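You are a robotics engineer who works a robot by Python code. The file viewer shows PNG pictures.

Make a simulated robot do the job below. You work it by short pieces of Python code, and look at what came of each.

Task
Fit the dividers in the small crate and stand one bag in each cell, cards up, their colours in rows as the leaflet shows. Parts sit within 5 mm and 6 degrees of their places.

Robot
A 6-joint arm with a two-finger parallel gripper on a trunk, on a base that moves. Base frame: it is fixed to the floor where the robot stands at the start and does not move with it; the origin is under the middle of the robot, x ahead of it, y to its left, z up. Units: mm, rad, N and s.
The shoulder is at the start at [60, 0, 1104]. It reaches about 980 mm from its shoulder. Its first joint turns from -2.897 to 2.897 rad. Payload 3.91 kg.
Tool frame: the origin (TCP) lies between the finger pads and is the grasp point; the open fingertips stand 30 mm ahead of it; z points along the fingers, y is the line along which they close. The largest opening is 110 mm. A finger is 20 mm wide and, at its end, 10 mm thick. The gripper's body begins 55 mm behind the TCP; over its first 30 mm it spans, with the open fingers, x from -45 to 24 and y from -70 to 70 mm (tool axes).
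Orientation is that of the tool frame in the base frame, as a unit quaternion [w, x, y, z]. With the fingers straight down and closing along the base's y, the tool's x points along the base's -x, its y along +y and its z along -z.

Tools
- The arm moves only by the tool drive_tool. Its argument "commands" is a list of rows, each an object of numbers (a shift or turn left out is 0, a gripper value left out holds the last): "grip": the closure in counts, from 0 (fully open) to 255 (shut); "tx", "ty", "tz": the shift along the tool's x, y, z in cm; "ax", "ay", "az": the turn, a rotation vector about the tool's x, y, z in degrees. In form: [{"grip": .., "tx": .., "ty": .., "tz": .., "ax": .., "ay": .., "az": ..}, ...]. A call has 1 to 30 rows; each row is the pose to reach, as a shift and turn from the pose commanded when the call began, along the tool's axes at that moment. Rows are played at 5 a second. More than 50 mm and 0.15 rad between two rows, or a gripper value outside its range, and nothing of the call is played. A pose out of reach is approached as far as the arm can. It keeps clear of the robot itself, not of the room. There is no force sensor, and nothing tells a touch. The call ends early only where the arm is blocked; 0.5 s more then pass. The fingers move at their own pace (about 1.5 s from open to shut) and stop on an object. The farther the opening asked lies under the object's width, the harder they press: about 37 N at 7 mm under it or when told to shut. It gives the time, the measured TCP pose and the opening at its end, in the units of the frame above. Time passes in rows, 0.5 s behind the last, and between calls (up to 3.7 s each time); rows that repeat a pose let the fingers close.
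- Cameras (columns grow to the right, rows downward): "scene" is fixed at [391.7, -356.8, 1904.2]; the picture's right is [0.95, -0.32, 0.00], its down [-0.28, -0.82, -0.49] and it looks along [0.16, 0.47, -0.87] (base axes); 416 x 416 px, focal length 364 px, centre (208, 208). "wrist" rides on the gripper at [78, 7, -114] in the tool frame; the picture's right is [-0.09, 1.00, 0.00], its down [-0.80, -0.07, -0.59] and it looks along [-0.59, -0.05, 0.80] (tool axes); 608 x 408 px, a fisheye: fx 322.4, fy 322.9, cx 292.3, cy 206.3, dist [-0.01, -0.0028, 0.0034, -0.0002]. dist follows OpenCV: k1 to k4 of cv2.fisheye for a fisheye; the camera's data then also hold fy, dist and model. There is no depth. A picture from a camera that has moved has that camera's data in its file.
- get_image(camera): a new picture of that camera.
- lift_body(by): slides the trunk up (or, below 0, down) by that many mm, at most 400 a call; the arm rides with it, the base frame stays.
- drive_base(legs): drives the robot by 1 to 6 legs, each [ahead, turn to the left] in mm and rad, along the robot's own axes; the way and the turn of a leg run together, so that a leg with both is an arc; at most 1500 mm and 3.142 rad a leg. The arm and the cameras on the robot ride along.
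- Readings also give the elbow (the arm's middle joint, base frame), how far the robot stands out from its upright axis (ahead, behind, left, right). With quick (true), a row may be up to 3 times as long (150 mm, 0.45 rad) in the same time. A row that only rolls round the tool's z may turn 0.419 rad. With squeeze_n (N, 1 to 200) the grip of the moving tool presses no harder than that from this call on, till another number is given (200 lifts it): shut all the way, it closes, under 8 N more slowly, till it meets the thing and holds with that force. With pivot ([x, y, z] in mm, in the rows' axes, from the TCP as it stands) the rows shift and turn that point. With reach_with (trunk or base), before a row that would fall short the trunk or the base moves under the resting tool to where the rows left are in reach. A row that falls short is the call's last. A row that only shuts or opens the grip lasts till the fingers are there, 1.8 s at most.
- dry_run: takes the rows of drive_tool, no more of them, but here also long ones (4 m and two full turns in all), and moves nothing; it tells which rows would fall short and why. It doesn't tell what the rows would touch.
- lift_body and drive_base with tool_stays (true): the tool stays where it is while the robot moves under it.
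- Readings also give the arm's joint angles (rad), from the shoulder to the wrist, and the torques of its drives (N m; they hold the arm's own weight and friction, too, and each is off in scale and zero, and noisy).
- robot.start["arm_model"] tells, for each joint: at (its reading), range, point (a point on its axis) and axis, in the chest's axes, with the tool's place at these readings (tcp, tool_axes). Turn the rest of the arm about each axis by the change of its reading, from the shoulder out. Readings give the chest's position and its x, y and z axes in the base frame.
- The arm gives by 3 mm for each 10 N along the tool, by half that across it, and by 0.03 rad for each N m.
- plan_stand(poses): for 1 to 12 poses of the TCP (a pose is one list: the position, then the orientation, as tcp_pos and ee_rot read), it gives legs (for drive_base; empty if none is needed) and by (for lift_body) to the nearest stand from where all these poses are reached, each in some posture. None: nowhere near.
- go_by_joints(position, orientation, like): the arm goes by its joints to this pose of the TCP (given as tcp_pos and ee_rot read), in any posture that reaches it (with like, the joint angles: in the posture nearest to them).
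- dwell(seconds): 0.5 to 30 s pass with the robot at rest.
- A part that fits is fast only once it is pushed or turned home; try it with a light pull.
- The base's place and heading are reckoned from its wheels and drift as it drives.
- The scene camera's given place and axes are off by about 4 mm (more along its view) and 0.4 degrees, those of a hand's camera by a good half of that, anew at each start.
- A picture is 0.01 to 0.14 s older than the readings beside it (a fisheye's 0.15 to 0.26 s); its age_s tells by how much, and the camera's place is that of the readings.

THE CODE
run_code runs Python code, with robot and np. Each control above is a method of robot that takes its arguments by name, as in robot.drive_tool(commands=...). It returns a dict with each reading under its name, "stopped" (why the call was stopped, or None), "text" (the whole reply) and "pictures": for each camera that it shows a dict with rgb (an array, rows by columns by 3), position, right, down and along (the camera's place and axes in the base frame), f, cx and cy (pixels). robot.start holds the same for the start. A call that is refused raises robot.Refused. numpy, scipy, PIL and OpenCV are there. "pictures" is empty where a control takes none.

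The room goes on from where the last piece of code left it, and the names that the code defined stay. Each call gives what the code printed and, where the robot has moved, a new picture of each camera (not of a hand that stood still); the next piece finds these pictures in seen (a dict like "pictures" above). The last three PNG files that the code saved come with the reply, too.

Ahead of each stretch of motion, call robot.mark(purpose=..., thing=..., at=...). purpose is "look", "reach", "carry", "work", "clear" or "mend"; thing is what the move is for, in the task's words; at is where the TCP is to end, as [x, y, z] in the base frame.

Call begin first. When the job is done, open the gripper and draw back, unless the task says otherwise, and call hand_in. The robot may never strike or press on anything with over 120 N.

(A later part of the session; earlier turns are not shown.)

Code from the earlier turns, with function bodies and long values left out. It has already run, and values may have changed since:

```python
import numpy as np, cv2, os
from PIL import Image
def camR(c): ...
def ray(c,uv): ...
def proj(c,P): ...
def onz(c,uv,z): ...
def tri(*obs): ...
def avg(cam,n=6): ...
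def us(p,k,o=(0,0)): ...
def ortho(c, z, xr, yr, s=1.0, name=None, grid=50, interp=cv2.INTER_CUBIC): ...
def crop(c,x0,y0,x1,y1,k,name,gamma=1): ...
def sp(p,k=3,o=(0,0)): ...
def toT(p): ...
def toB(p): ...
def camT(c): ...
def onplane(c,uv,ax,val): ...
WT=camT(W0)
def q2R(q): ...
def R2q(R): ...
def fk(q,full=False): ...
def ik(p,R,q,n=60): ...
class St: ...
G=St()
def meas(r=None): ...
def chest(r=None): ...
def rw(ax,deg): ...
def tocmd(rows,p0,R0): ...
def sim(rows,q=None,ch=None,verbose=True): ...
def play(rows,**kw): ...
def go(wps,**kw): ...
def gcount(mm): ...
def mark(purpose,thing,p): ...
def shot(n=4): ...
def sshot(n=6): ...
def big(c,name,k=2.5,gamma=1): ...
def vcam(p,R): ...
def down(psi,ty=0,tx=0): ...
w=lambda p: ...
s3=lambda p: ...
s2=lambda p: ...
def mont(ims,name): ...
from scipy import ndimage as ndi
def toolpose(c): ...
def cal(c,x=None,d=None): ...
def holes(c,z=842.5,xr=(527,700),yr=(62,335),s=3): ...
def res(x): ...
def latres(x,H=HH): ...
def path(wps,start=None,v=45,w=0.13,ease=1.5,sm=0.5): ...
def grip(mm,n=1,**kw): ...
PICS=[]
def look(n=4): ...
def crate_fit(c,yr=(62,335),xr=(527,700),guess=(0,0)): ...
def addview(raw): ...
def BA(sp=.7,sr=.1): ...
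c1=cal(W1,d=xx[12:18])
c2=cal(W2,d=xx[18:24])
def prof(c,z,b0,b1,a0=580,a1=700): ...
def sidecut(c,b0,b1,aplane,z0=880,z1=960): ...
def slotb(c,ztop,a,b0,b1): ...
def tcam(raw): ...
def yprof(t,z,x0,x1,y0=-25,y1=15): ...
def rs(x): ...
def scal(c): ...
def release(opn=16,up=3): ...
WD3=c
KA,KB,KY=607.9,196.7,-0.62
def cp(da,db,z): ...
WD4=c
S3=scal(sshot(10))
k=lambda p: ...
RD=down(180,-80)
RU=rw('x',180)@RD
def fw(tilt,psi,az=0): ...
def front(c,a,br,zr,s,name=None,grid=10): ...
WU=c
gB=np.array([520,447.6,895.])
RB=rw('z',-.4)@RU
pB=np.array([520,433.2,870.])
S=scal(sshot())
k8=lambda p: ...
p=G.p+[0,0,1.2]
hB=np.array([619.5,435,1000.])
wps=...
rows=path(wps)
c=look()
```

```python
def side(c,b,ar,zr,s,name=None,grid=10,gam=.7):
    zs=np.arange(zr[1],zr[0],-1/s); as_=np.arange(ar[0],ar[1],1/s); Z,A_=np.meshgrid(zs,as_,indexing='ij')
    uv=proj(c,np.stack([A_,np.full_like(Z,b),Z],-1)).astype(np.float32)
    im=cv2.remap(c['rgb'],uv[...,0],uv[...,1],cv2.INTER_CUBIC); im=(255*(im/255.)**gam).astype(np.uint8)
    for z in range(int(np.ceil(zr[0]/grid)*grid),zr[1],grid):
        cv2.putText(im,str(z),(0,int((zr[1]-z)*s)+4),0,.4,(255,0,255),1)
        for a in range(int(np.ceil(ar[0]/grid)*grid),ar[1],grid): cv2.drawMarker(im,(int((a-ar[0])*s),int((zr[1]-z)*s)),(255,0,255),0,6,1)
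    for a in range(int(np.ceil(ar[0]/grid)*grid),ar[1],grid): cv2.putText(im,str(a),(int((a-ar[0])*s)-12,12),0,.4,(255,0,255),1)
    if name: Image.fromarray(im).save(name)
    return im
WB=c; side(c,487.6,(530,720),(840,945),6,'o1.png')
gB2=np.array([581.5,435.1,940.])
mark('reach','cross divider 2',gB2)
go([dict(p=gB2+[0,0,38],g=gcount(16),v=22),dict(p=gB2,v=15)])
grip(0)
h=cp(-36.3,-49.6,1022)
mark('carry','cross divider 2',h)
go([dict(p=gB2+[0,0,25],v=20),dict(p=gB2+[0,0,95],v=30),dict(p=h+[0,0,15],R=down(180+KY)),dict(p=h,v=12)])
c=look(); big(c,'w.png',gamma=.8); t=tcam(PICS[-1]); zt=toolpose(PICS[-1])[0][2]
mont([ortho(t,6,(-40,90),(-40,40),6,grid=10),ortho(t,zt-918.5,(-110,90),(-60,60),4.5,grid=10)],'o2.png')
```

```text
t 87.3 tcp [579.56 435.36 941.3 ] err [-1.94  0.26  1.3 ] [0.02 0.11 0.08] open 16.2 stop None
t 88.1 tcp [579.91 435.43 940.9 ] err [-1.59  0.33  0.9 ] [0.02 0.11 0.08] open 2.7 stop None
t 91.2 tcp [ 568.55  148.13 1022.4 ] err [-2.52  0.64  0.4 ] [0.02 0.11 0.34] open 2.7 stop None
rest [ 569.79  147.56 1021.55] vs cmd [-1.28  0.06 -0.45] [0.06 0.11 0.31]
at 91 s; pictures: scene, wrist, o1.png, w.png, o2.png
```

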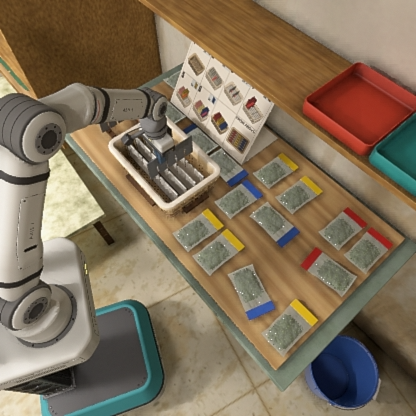

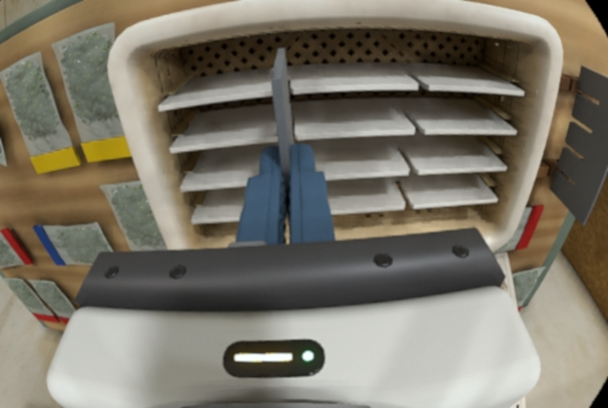

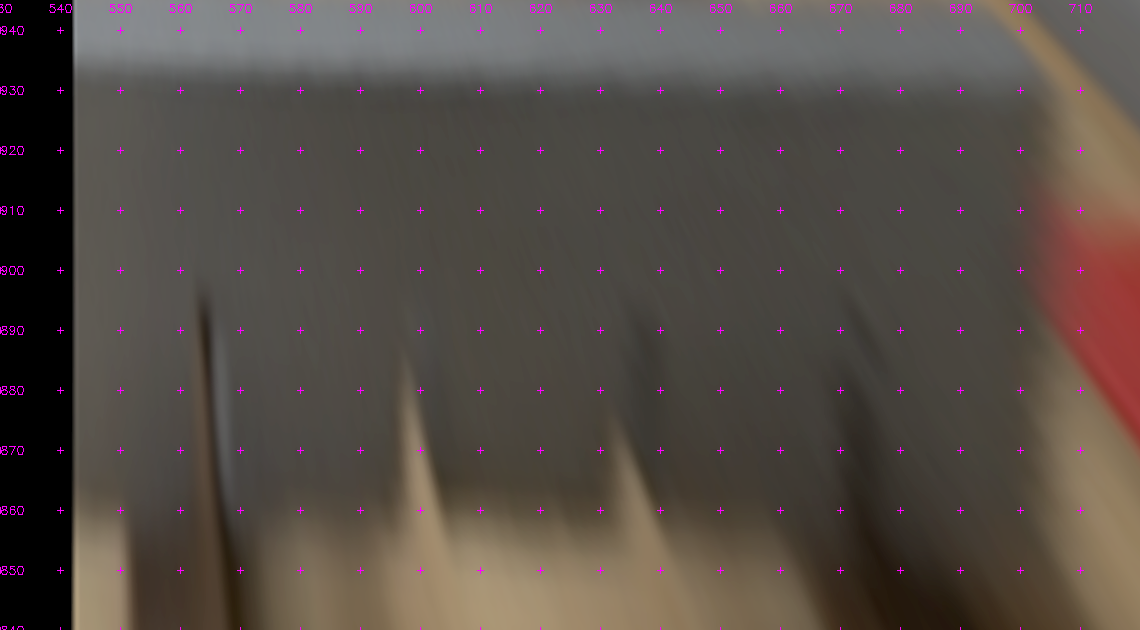

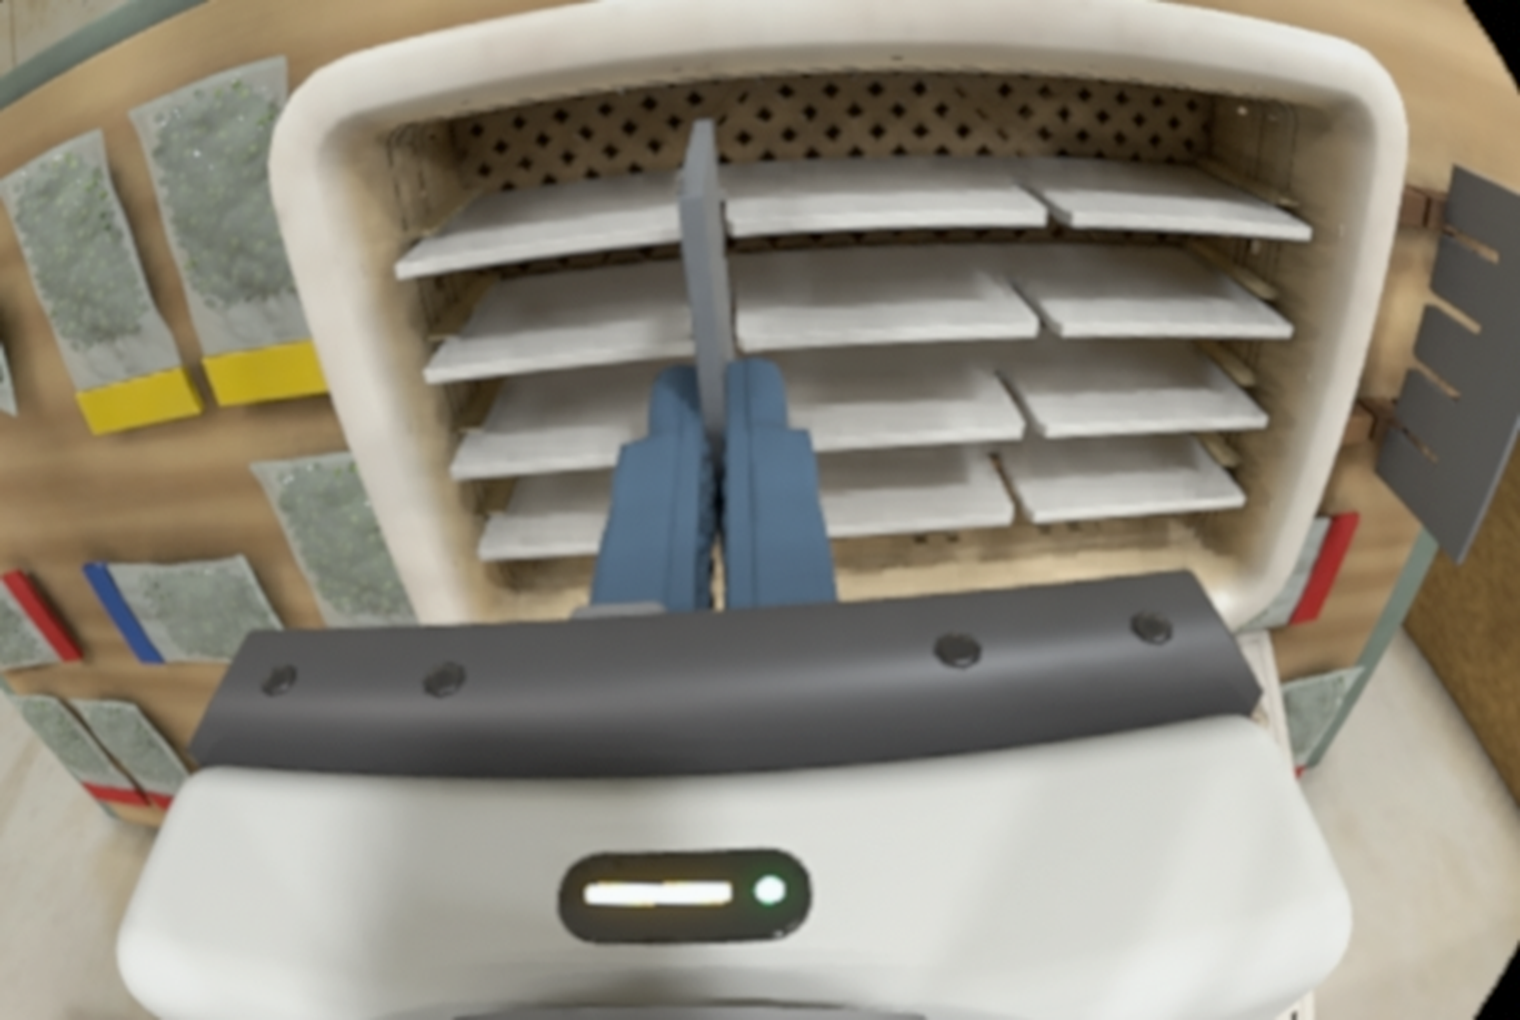

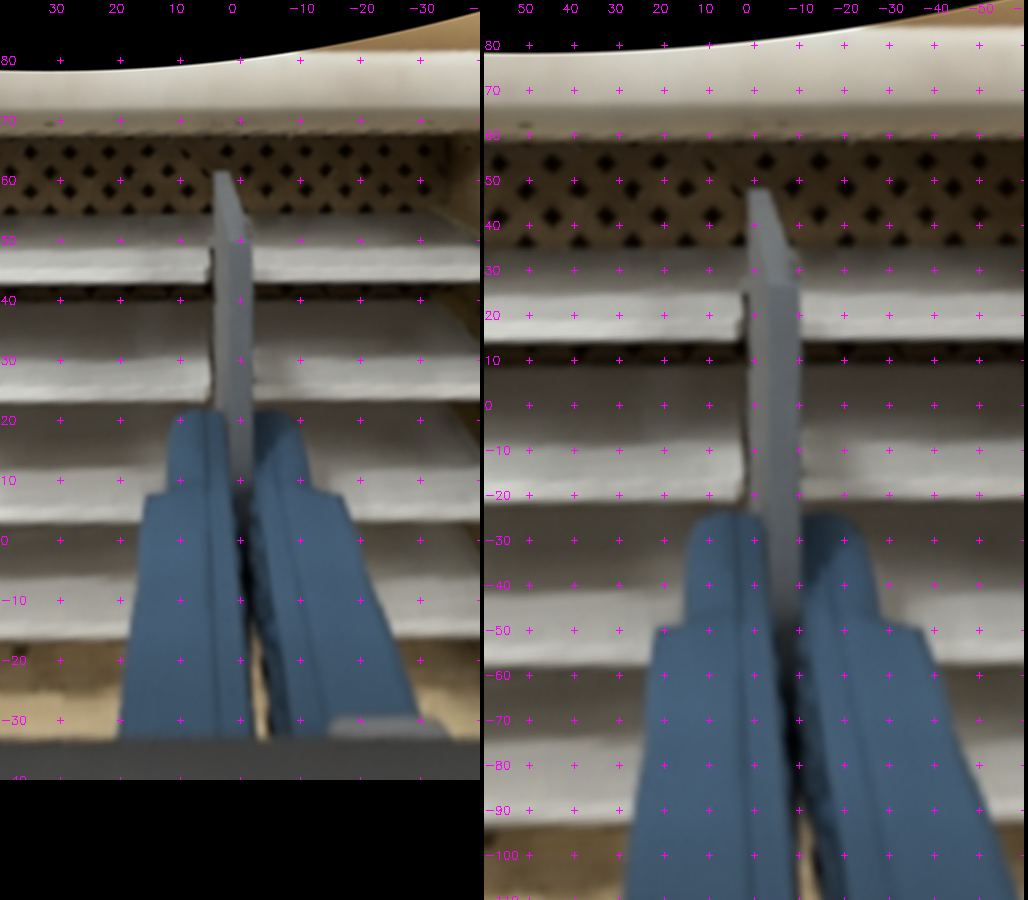

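```python
side(c,488,(510,730),(840,945),6,'o1.png')
def whites(c,z,b0,b1):
    aa,v=prof(c,z,b0,b1,535,680); v=ndi.gaussian_filter1d(v.mean(1),1); d=np.gradient(v)
    i=[k for k in range(2,len(d)-2) if d[k]==d[max(0,k-20):k+20].max() and d[k]>8]
    return aa[i]
ZW=917
for b0,b1 in ((95,125),(165,195),(205,235),(270,300)): print(b0,whites(c,ZW,b0,b1))
ortho(c,ZW,(535,680),(40,350),4.5,'o2.png',grid=10);
```

```text
95 [591. 555.]
165 [663.5 628.5 591.5 556. ]
205 [664.  628.5 592.  556.5]
270 [665.  629.5 593.  557. ]
at 91 s; pictures: o1.png, o2.png
```

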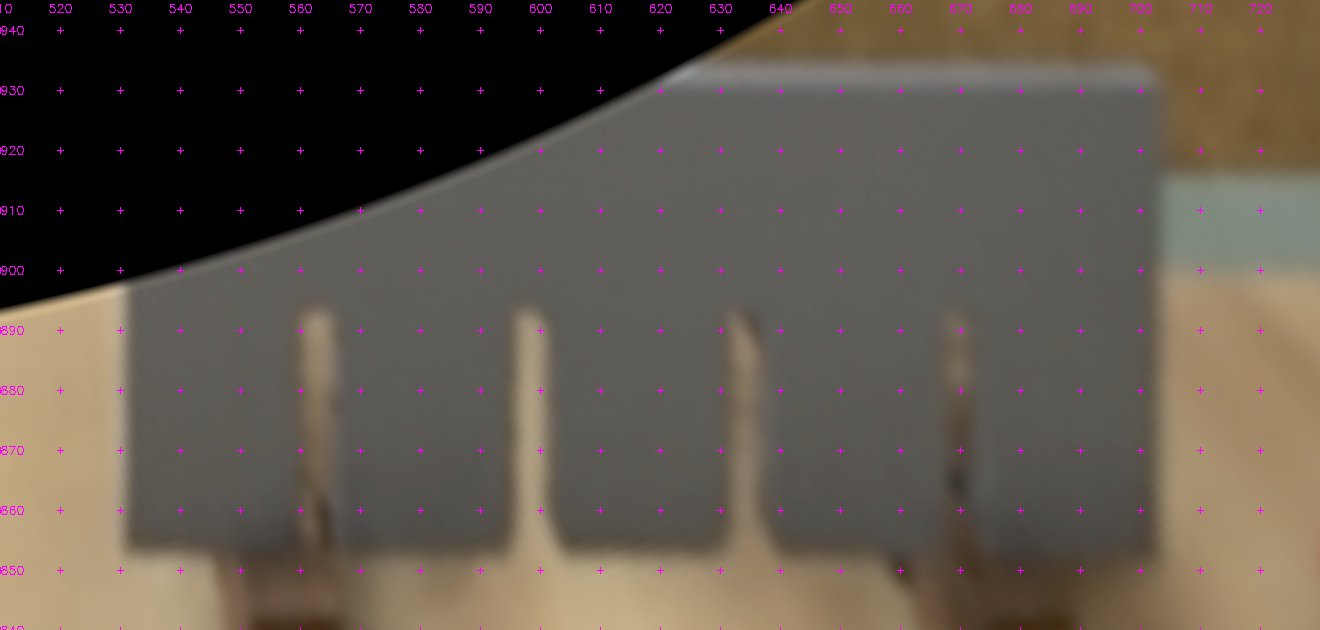

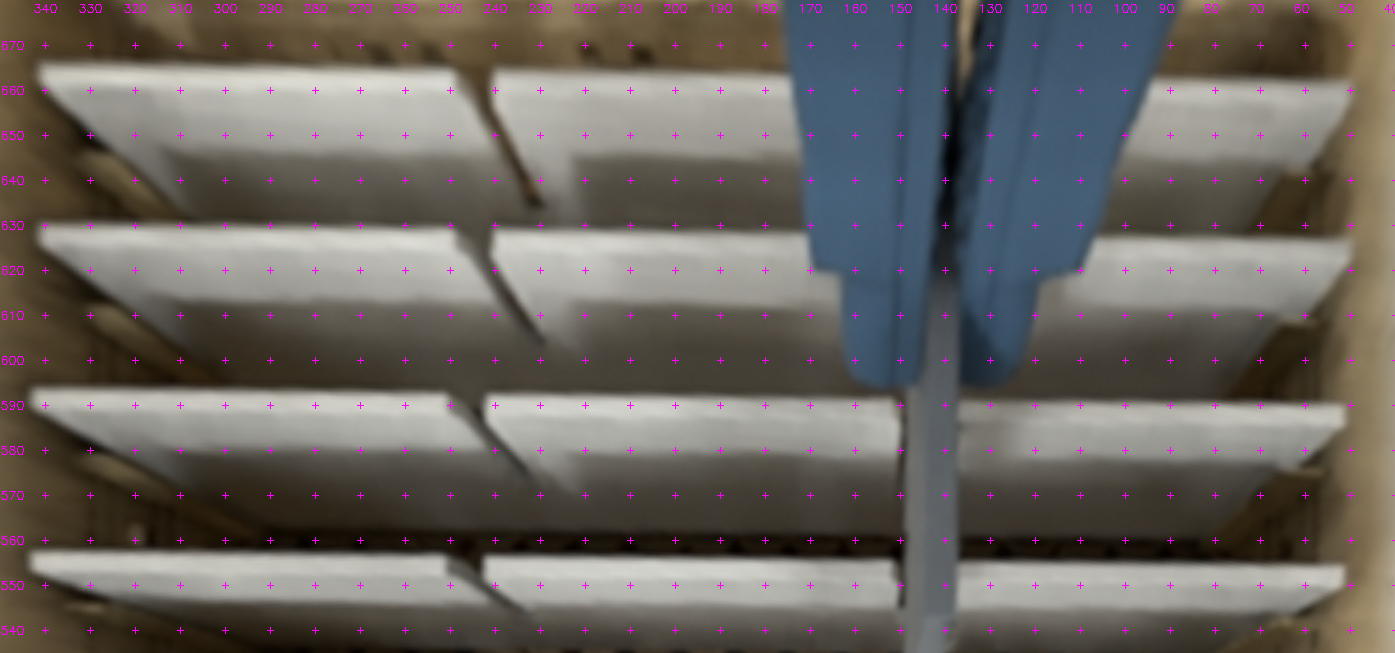

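```python
p=G.p+[1.6,0.1,0]; R=rw('z',-.5)@G.R
mark('carry','cross divider 2',[p[0],p[1],924])
go([dict(p=[p[0],p[1],1012],R=R,v=6),dict(p=[p[0],p[1],995],v=8),dict(p=[p[0],p[1],972],v=14),dict(p=[p[0],p[1],954],v=7)])
c=look(); print(G.r['joint torques']); big(c,'w.png',gamma=.8)
```

```text
t 93.8 tcp [569.86 147.39 955.6 ] err [-2.8  -0.21  1.6 ] [0.02 0.11 0.14] open 2.7 stop None
rest [571.26 146.35 954.97] vs cmd [-1.4  -1.25  0.97] [0.06 0.09 0.3 ]
[-0.35, -22.77, -1.47, -5.11, -0.3, 0.02, -0.01]
at 94 s; pictures: scene, wrist, w.png
```

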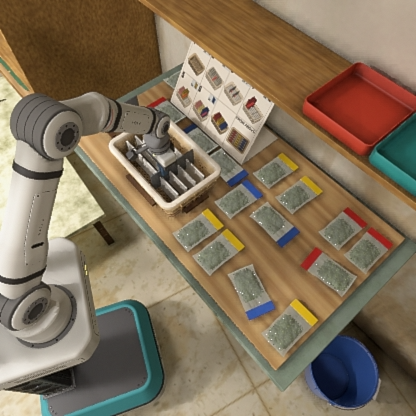

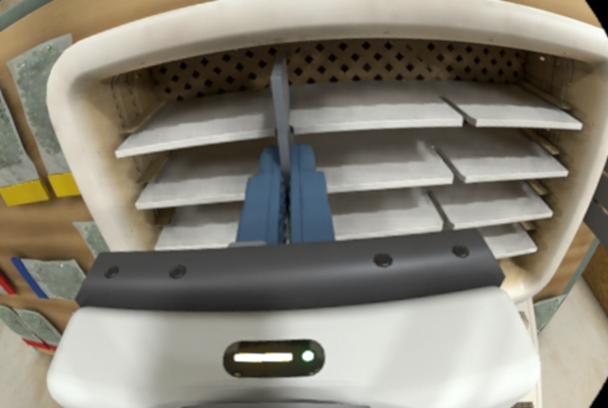

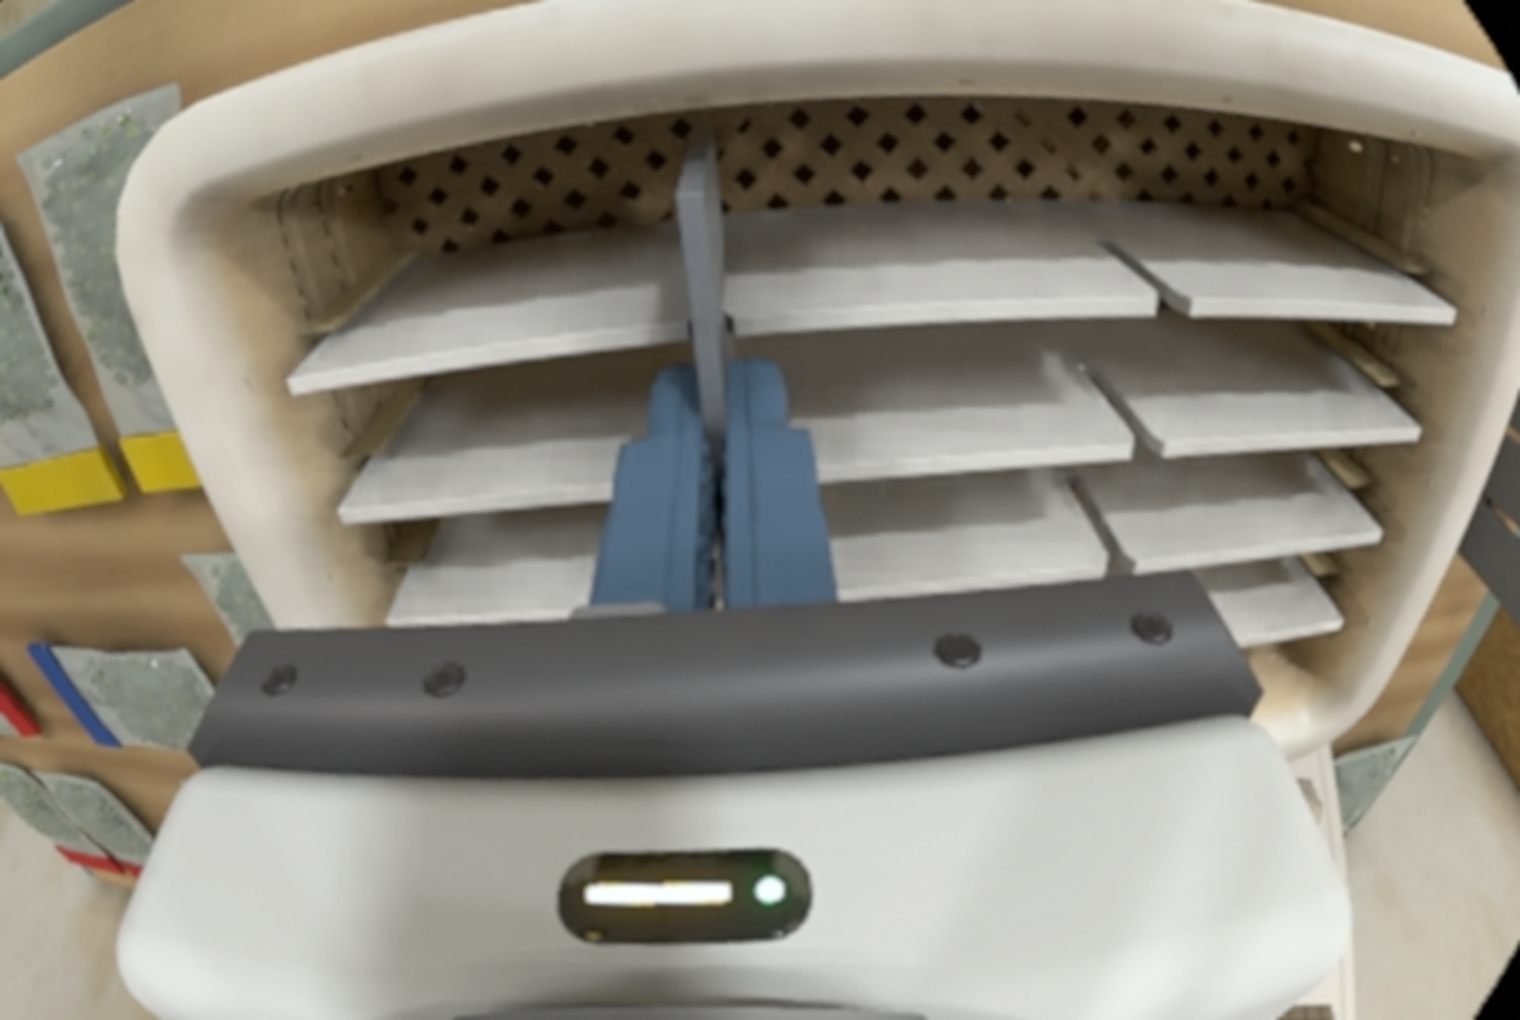

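```python
def up(im,k,g=.7): return np.array(Image.fromarray((255*(im/255.)**g).astype(np.uint8)).resize((im.shape[1]*k,im.shape[0]*k),Image.LANCZOS))
mont([up(PICS[-2]['rgb'][35:150,255:315],8),up(PICS[-1]['rgb'][35:150,255:315],8)],'m.png')
S=scal(sshot(8)); crop(S,115,115,205,205,11,'c3.png',.9)
```

```text
at 94 s; pictures: m.png, c3.png
```

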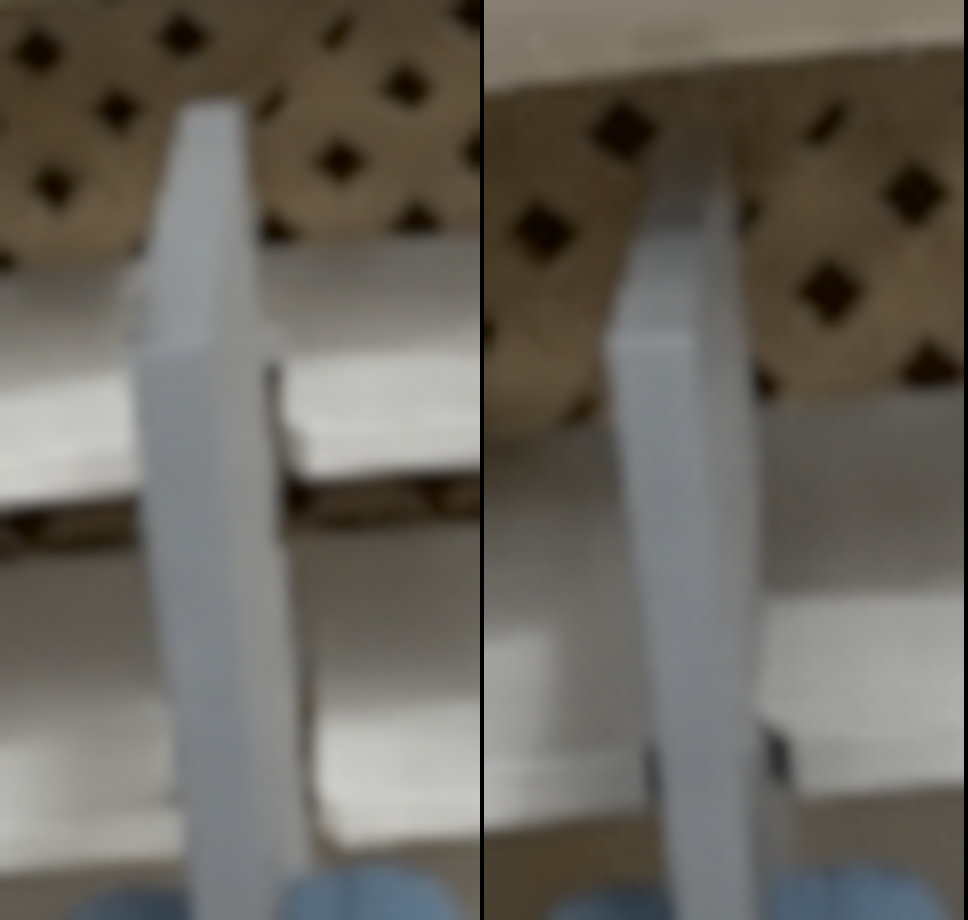

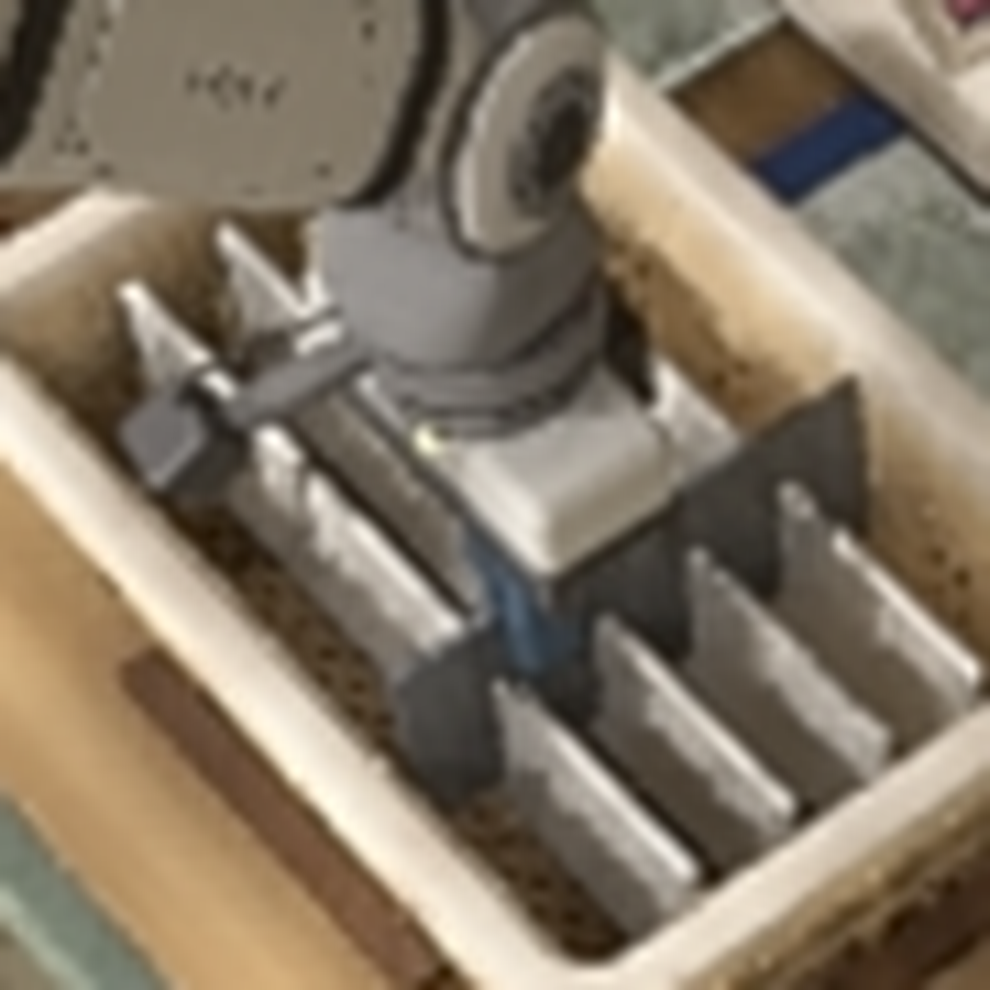

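```python
p=G.p.copy()
go([dict(p=[p[0],p[1],933],v=12),dict(p=[p[0],p[1],923],v=5)])
c=look(); print(G.r['joint torques']); Image.fromarray(c['rgb']).resize((1216,816),Image.LANCZOS).save('m.png')
assert meas()[0][2]<930
mark('clear','cross divider 2',G.p+[0,0,70]); release(up=3)
gA2=np.array([582,490.4,940.])
mark('reach','cross divider 1',gA2)
go([dict(p=G.p+[0,0,70],v=30),dict(p=gA2+[0,0,62],R=down(179.8),g=gcount(20)),dict(p=gA2+[0,0,40],v=20)])
c=look(); t=tcam(PICS[-1]); ortho(t,47,(-70,90),(-30,30),6,'o2.png',grid=10);
```

```text
t 95.0 tcp [571.68 147.62 929.2 ] err [-0.98  0.03  6.2 ] [0.03 0.7  0.48] open 2.7 stop None
rest [572.99 146.27 930.05] vs cmd [ 0.32 -1.33  7.05] [-0.03  0.48  0.33]
[-1.62, -16.11, -1.48, -1.8, 0.09, -0.29, 0.08]
t 95.9 tcp [570.14 148.35 924.8 ] err [-2.52  0.76 -1.2 ] [-0.05 -0.22 -0.11] open 15.8 stop None
t 99.1 tcp [581.4  491.01 980.9 ] err [-0.6   0.61  0.9 ] [-0.02 -0.11 -0.2 ] open 19.6 stop None
rest [582.02 490.13 981.41] vs cmd [ 0.02 -0.27  1.41] [-0.07 -0.14 -0.29]
at 99 s; pictures: scene, wrist, m.png, o2.png
```

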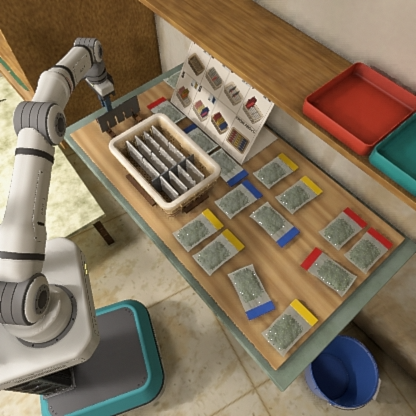

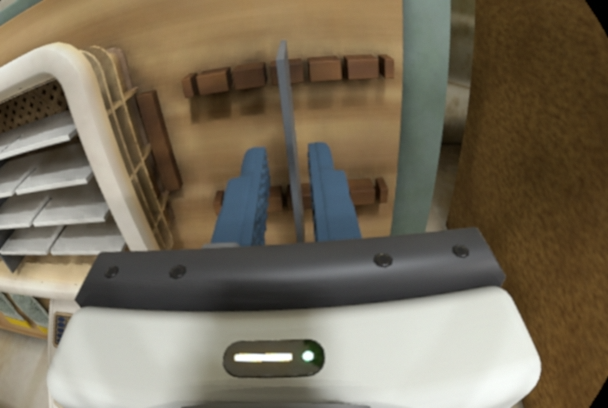

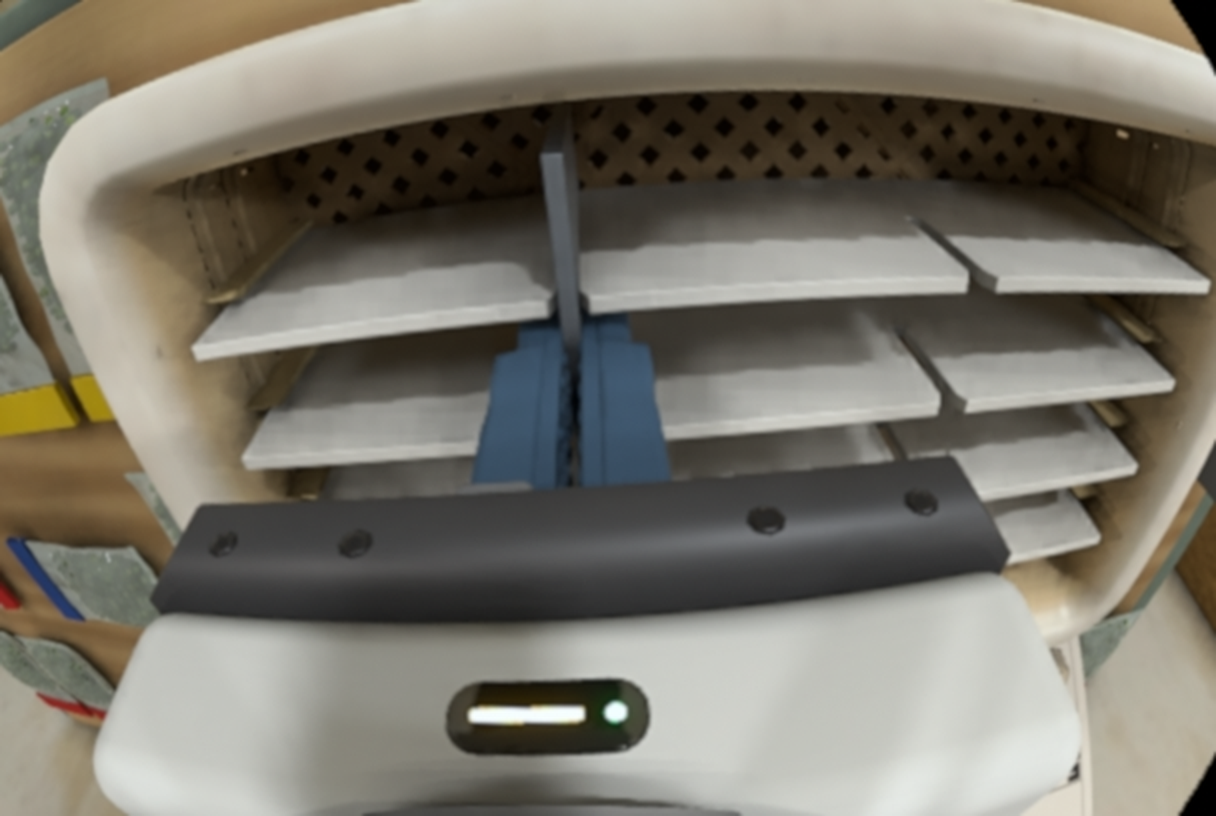

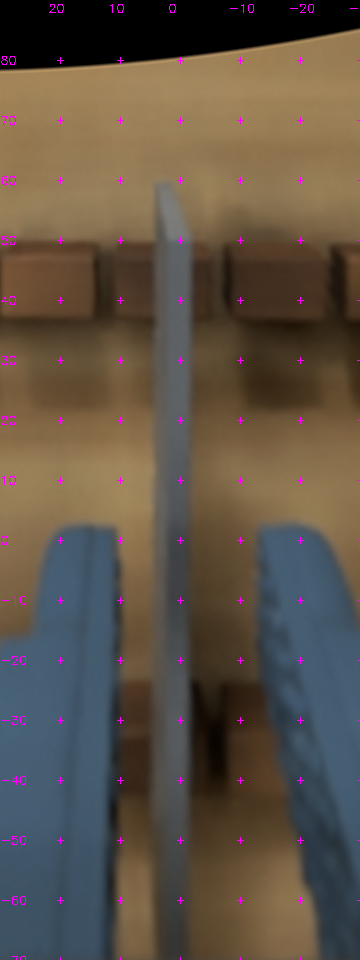

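```python
gA2=gA2+[-.3,.2,0]
go([dict(p=gA2,g=gcount(16),v=15)])
grip(0)
h=np.array([573.2,147.6+98.3,1020.]); R=down(180+KY-.4)
mark('carry','cross divider 1',h)
go([dict(p=gA2+[0,0,25],v=20),dict(p=gA2+[0,-10,92],v=30),dict(p=h+[0,0,15],R=R),dict(p=h,v=12)])
c=look(); t=tcam(PICS[-1])
for b0,b1 in ((165,195),(205,225),(275,300)): print(b0,whites(c,ZW,b0,b1))
mont([ortho(t,6.5,(-40,90),(-20,20),6,grid=10),ortho(c,ZW,(535,680),(40,350),4.2,grid=10)],'o2.png')
```

```text
t 100.3 tcp [581.7  491.21 939.6 ] err [-0.    0.61 -0.4 ] [-0.02 -0.11 -0.2 ] open 16.1 stop None
t 101.1 tcp [580.15 489.24 939.7 ] err [-1.55 -1.36 -0.3 ] [-0.02 -0.11 -0.2 ] open 2.8 stop None
t 103.8 tcp [ 572.18  245.65 1021.3 ] err [-1.02 -0.25  1.3 ] [-0.11  0.02  0.15] open 2.8 stop None
rest [ 572.46  245.39 1020.17] vs cmd [-0.74 -0.51  0.17] [-0.06  0.17  0.12]
165 [667.5 631.5 595.  558.5]
205 [595.  558.5]
275 [668.5 632.  595.5 559. ]
at 104 s; pictures: scene, wrist, o2.png
```

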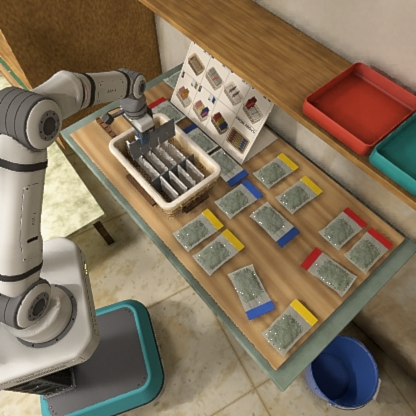

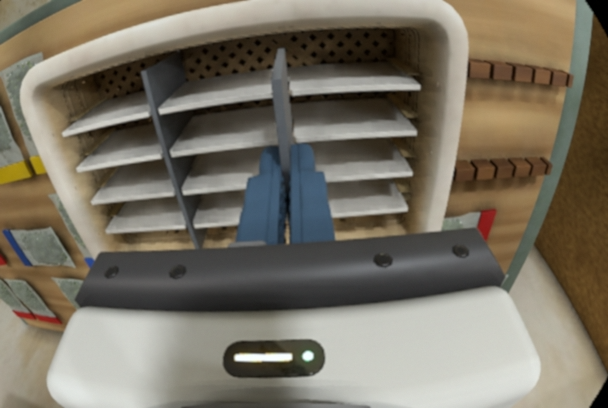

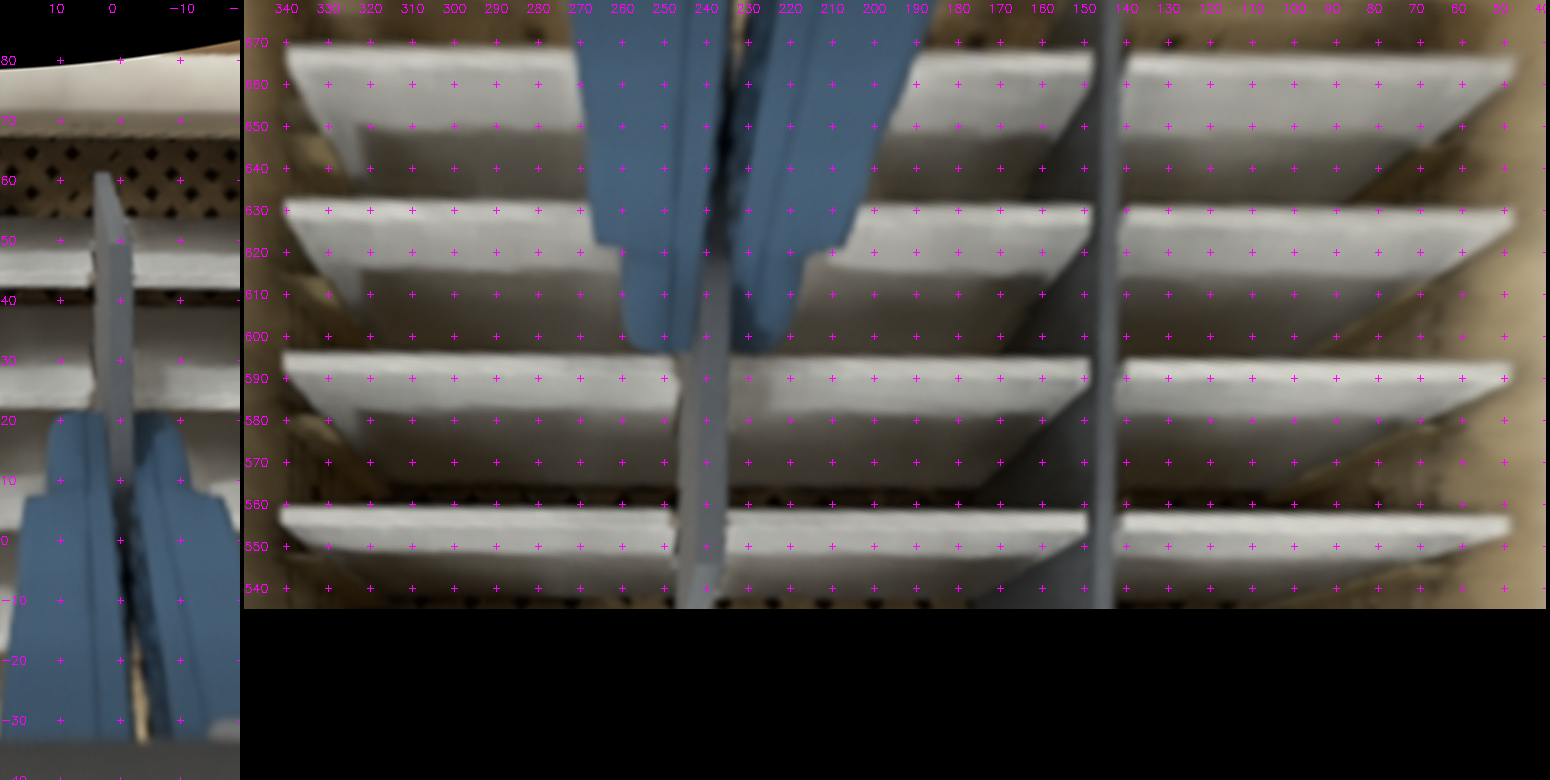

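```python
p=G.p+[2.1,-1.1,0]; R=rw('z',.2)@G.R
mark('carry','cross divider 1',[p[0],p[1],924])
go([dict(p=[p[0],p[1],1011],R=R,v=6),dict(p=[p[0],p[1],995],v=8),dict(p=[p[0],p[1],972],v=14),dict(p=[p[0],p[1],954],v=7)])
assert meas()[0][2]<957.5
go([dict(p=[p[0],p[1],934],v=12),dict(p=[p[0],p[1],924],v=5)])
c=look(); print(G.r['joint torques']); big(c,'w.png')
```

```text
t 106.0 tcp [574.53 244.81 955.  ] err [-0.77  0.01  1.  ] [-0.2   0.16 -0.16] open 2.8 stop None
t 107.1 tcp [572.98 245.22 928.2 ] err [-2.32  0.42  4.2 ] [-0.11  0.02 -0.05] open 2.8 stop None
rest [574.92 245.17 928.8 ] vs cmd [-0.38  0.37  4.8 ] [-0.02  0.07 -0.11]
[-0.25, -18.04, -1.65, -4.13, -0.22, -0.12, 0.05]
at 107 s; pictures: scene, wrist, w.png
```

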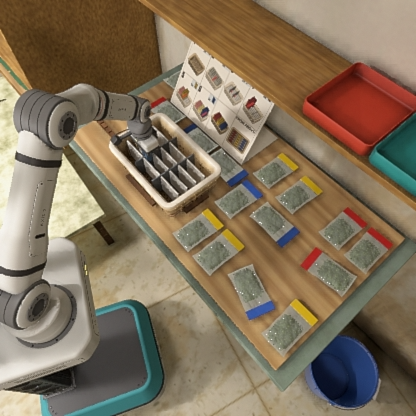

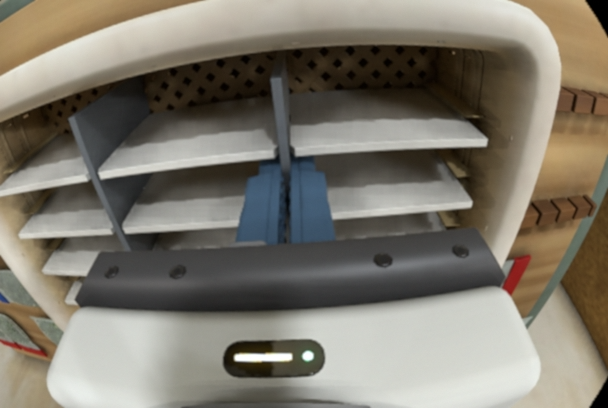

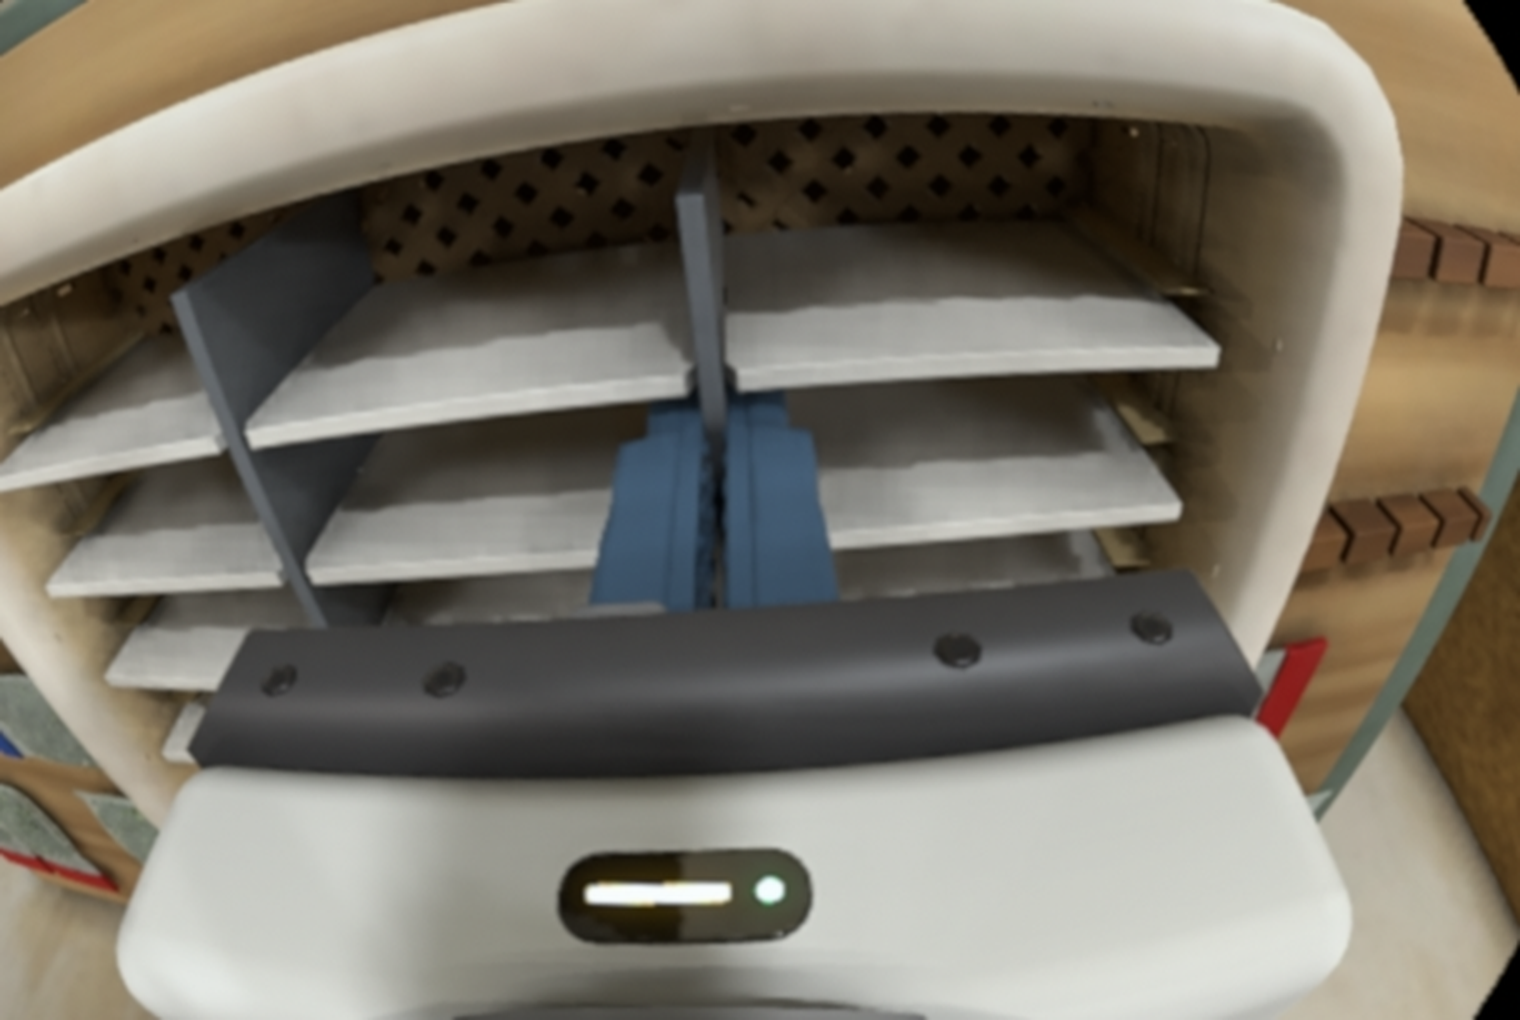

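```python
mont([ortho(cal(WT),0,(-400,900),(-900,700),.5,grid=100),ortho(S3,0,(-400,900),(-900,900),.5,grid=100)],'o1.png')
mont([ortho(c2,0,(-400,900),(-400,1200),.5,grid=100),ortho(c1,0,(-400,900),(-400,1200),.5,grid=100)],'o2.png')
crop(cal(WT),270,40,420,130,9,'c1.png',.7)
```

```text
at 107 s; pictures: o1.png, o2.png, c1.png
```

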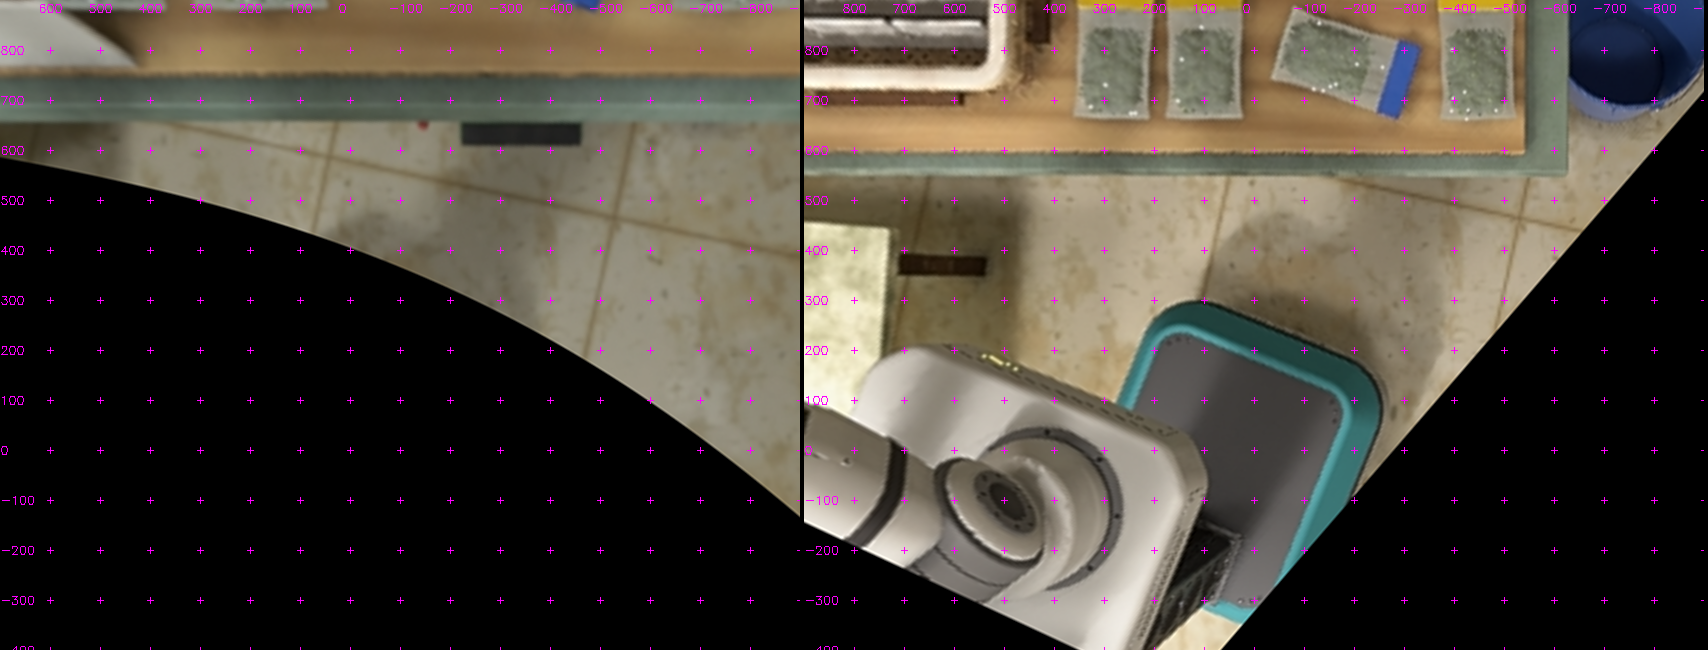

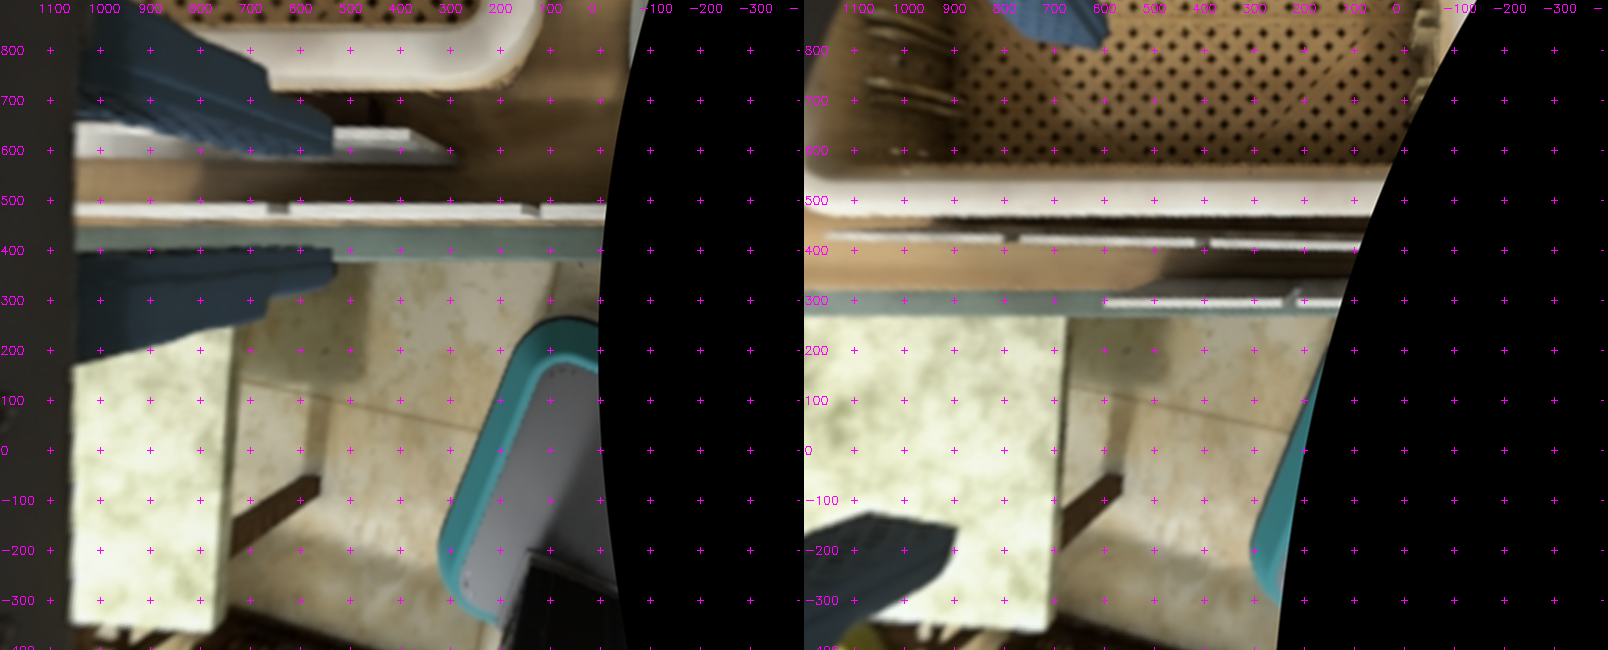

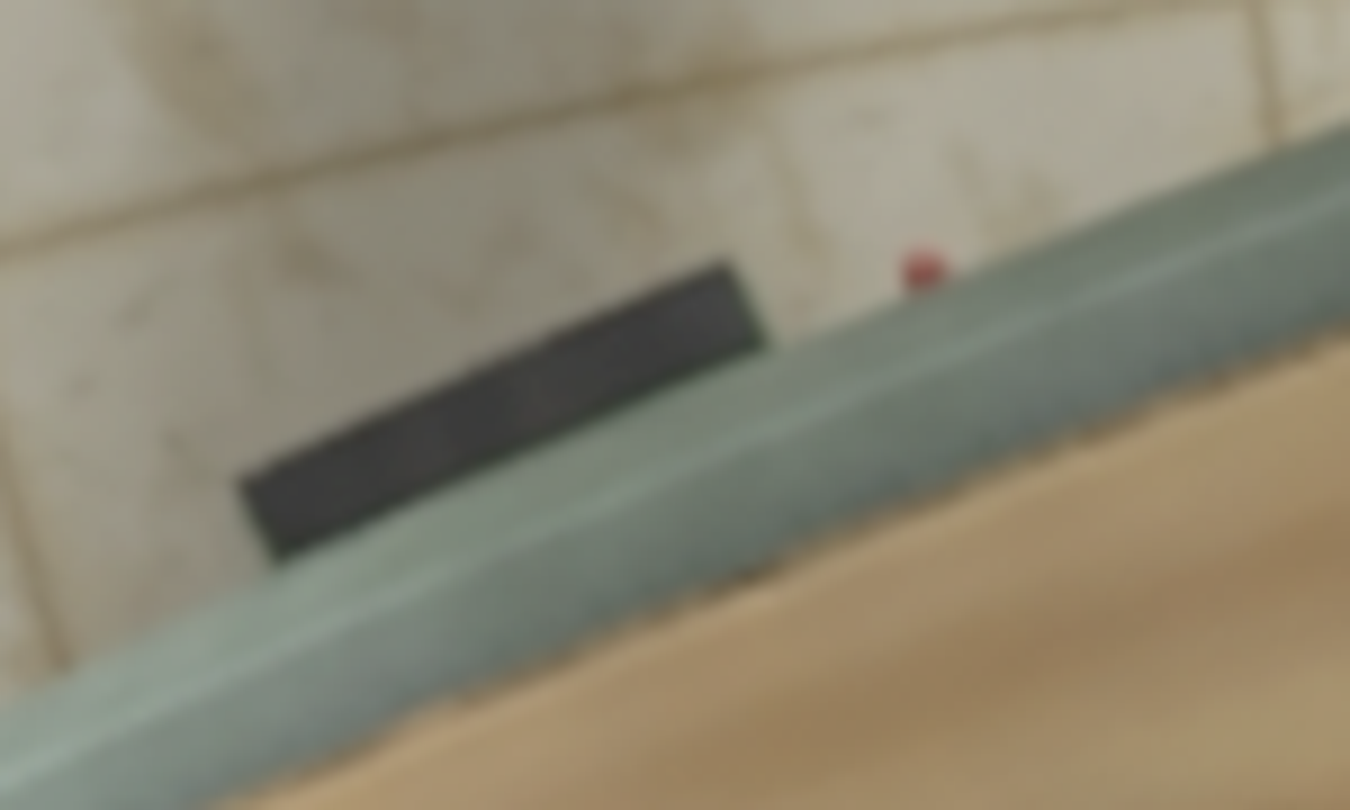

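```python
cA=cal(PICS[[i for i,p in enumerate(PICS) if abs(toolpose(p)[0][0]-488)<2 and abs(toolpose(p)[0][1]-490.8)<2][0]])
mont([up(WU['rgb'][110:175,235:420],7)],'c1.png')
mont([ortho(WD4,842,(690,1000),(-360,-100),2.6,grid=20),ortho(WD3,842,(460,680),(-360,-100),2.6,grid=20)],'o1.png')
S4=scal(sshot(12)); ortho(S3,842,(430,1060),(-540,620),1.35,'o2.png',grid=50);
```

```text
at 107 s; pictures: c1.png, o1.png, o2.png
```

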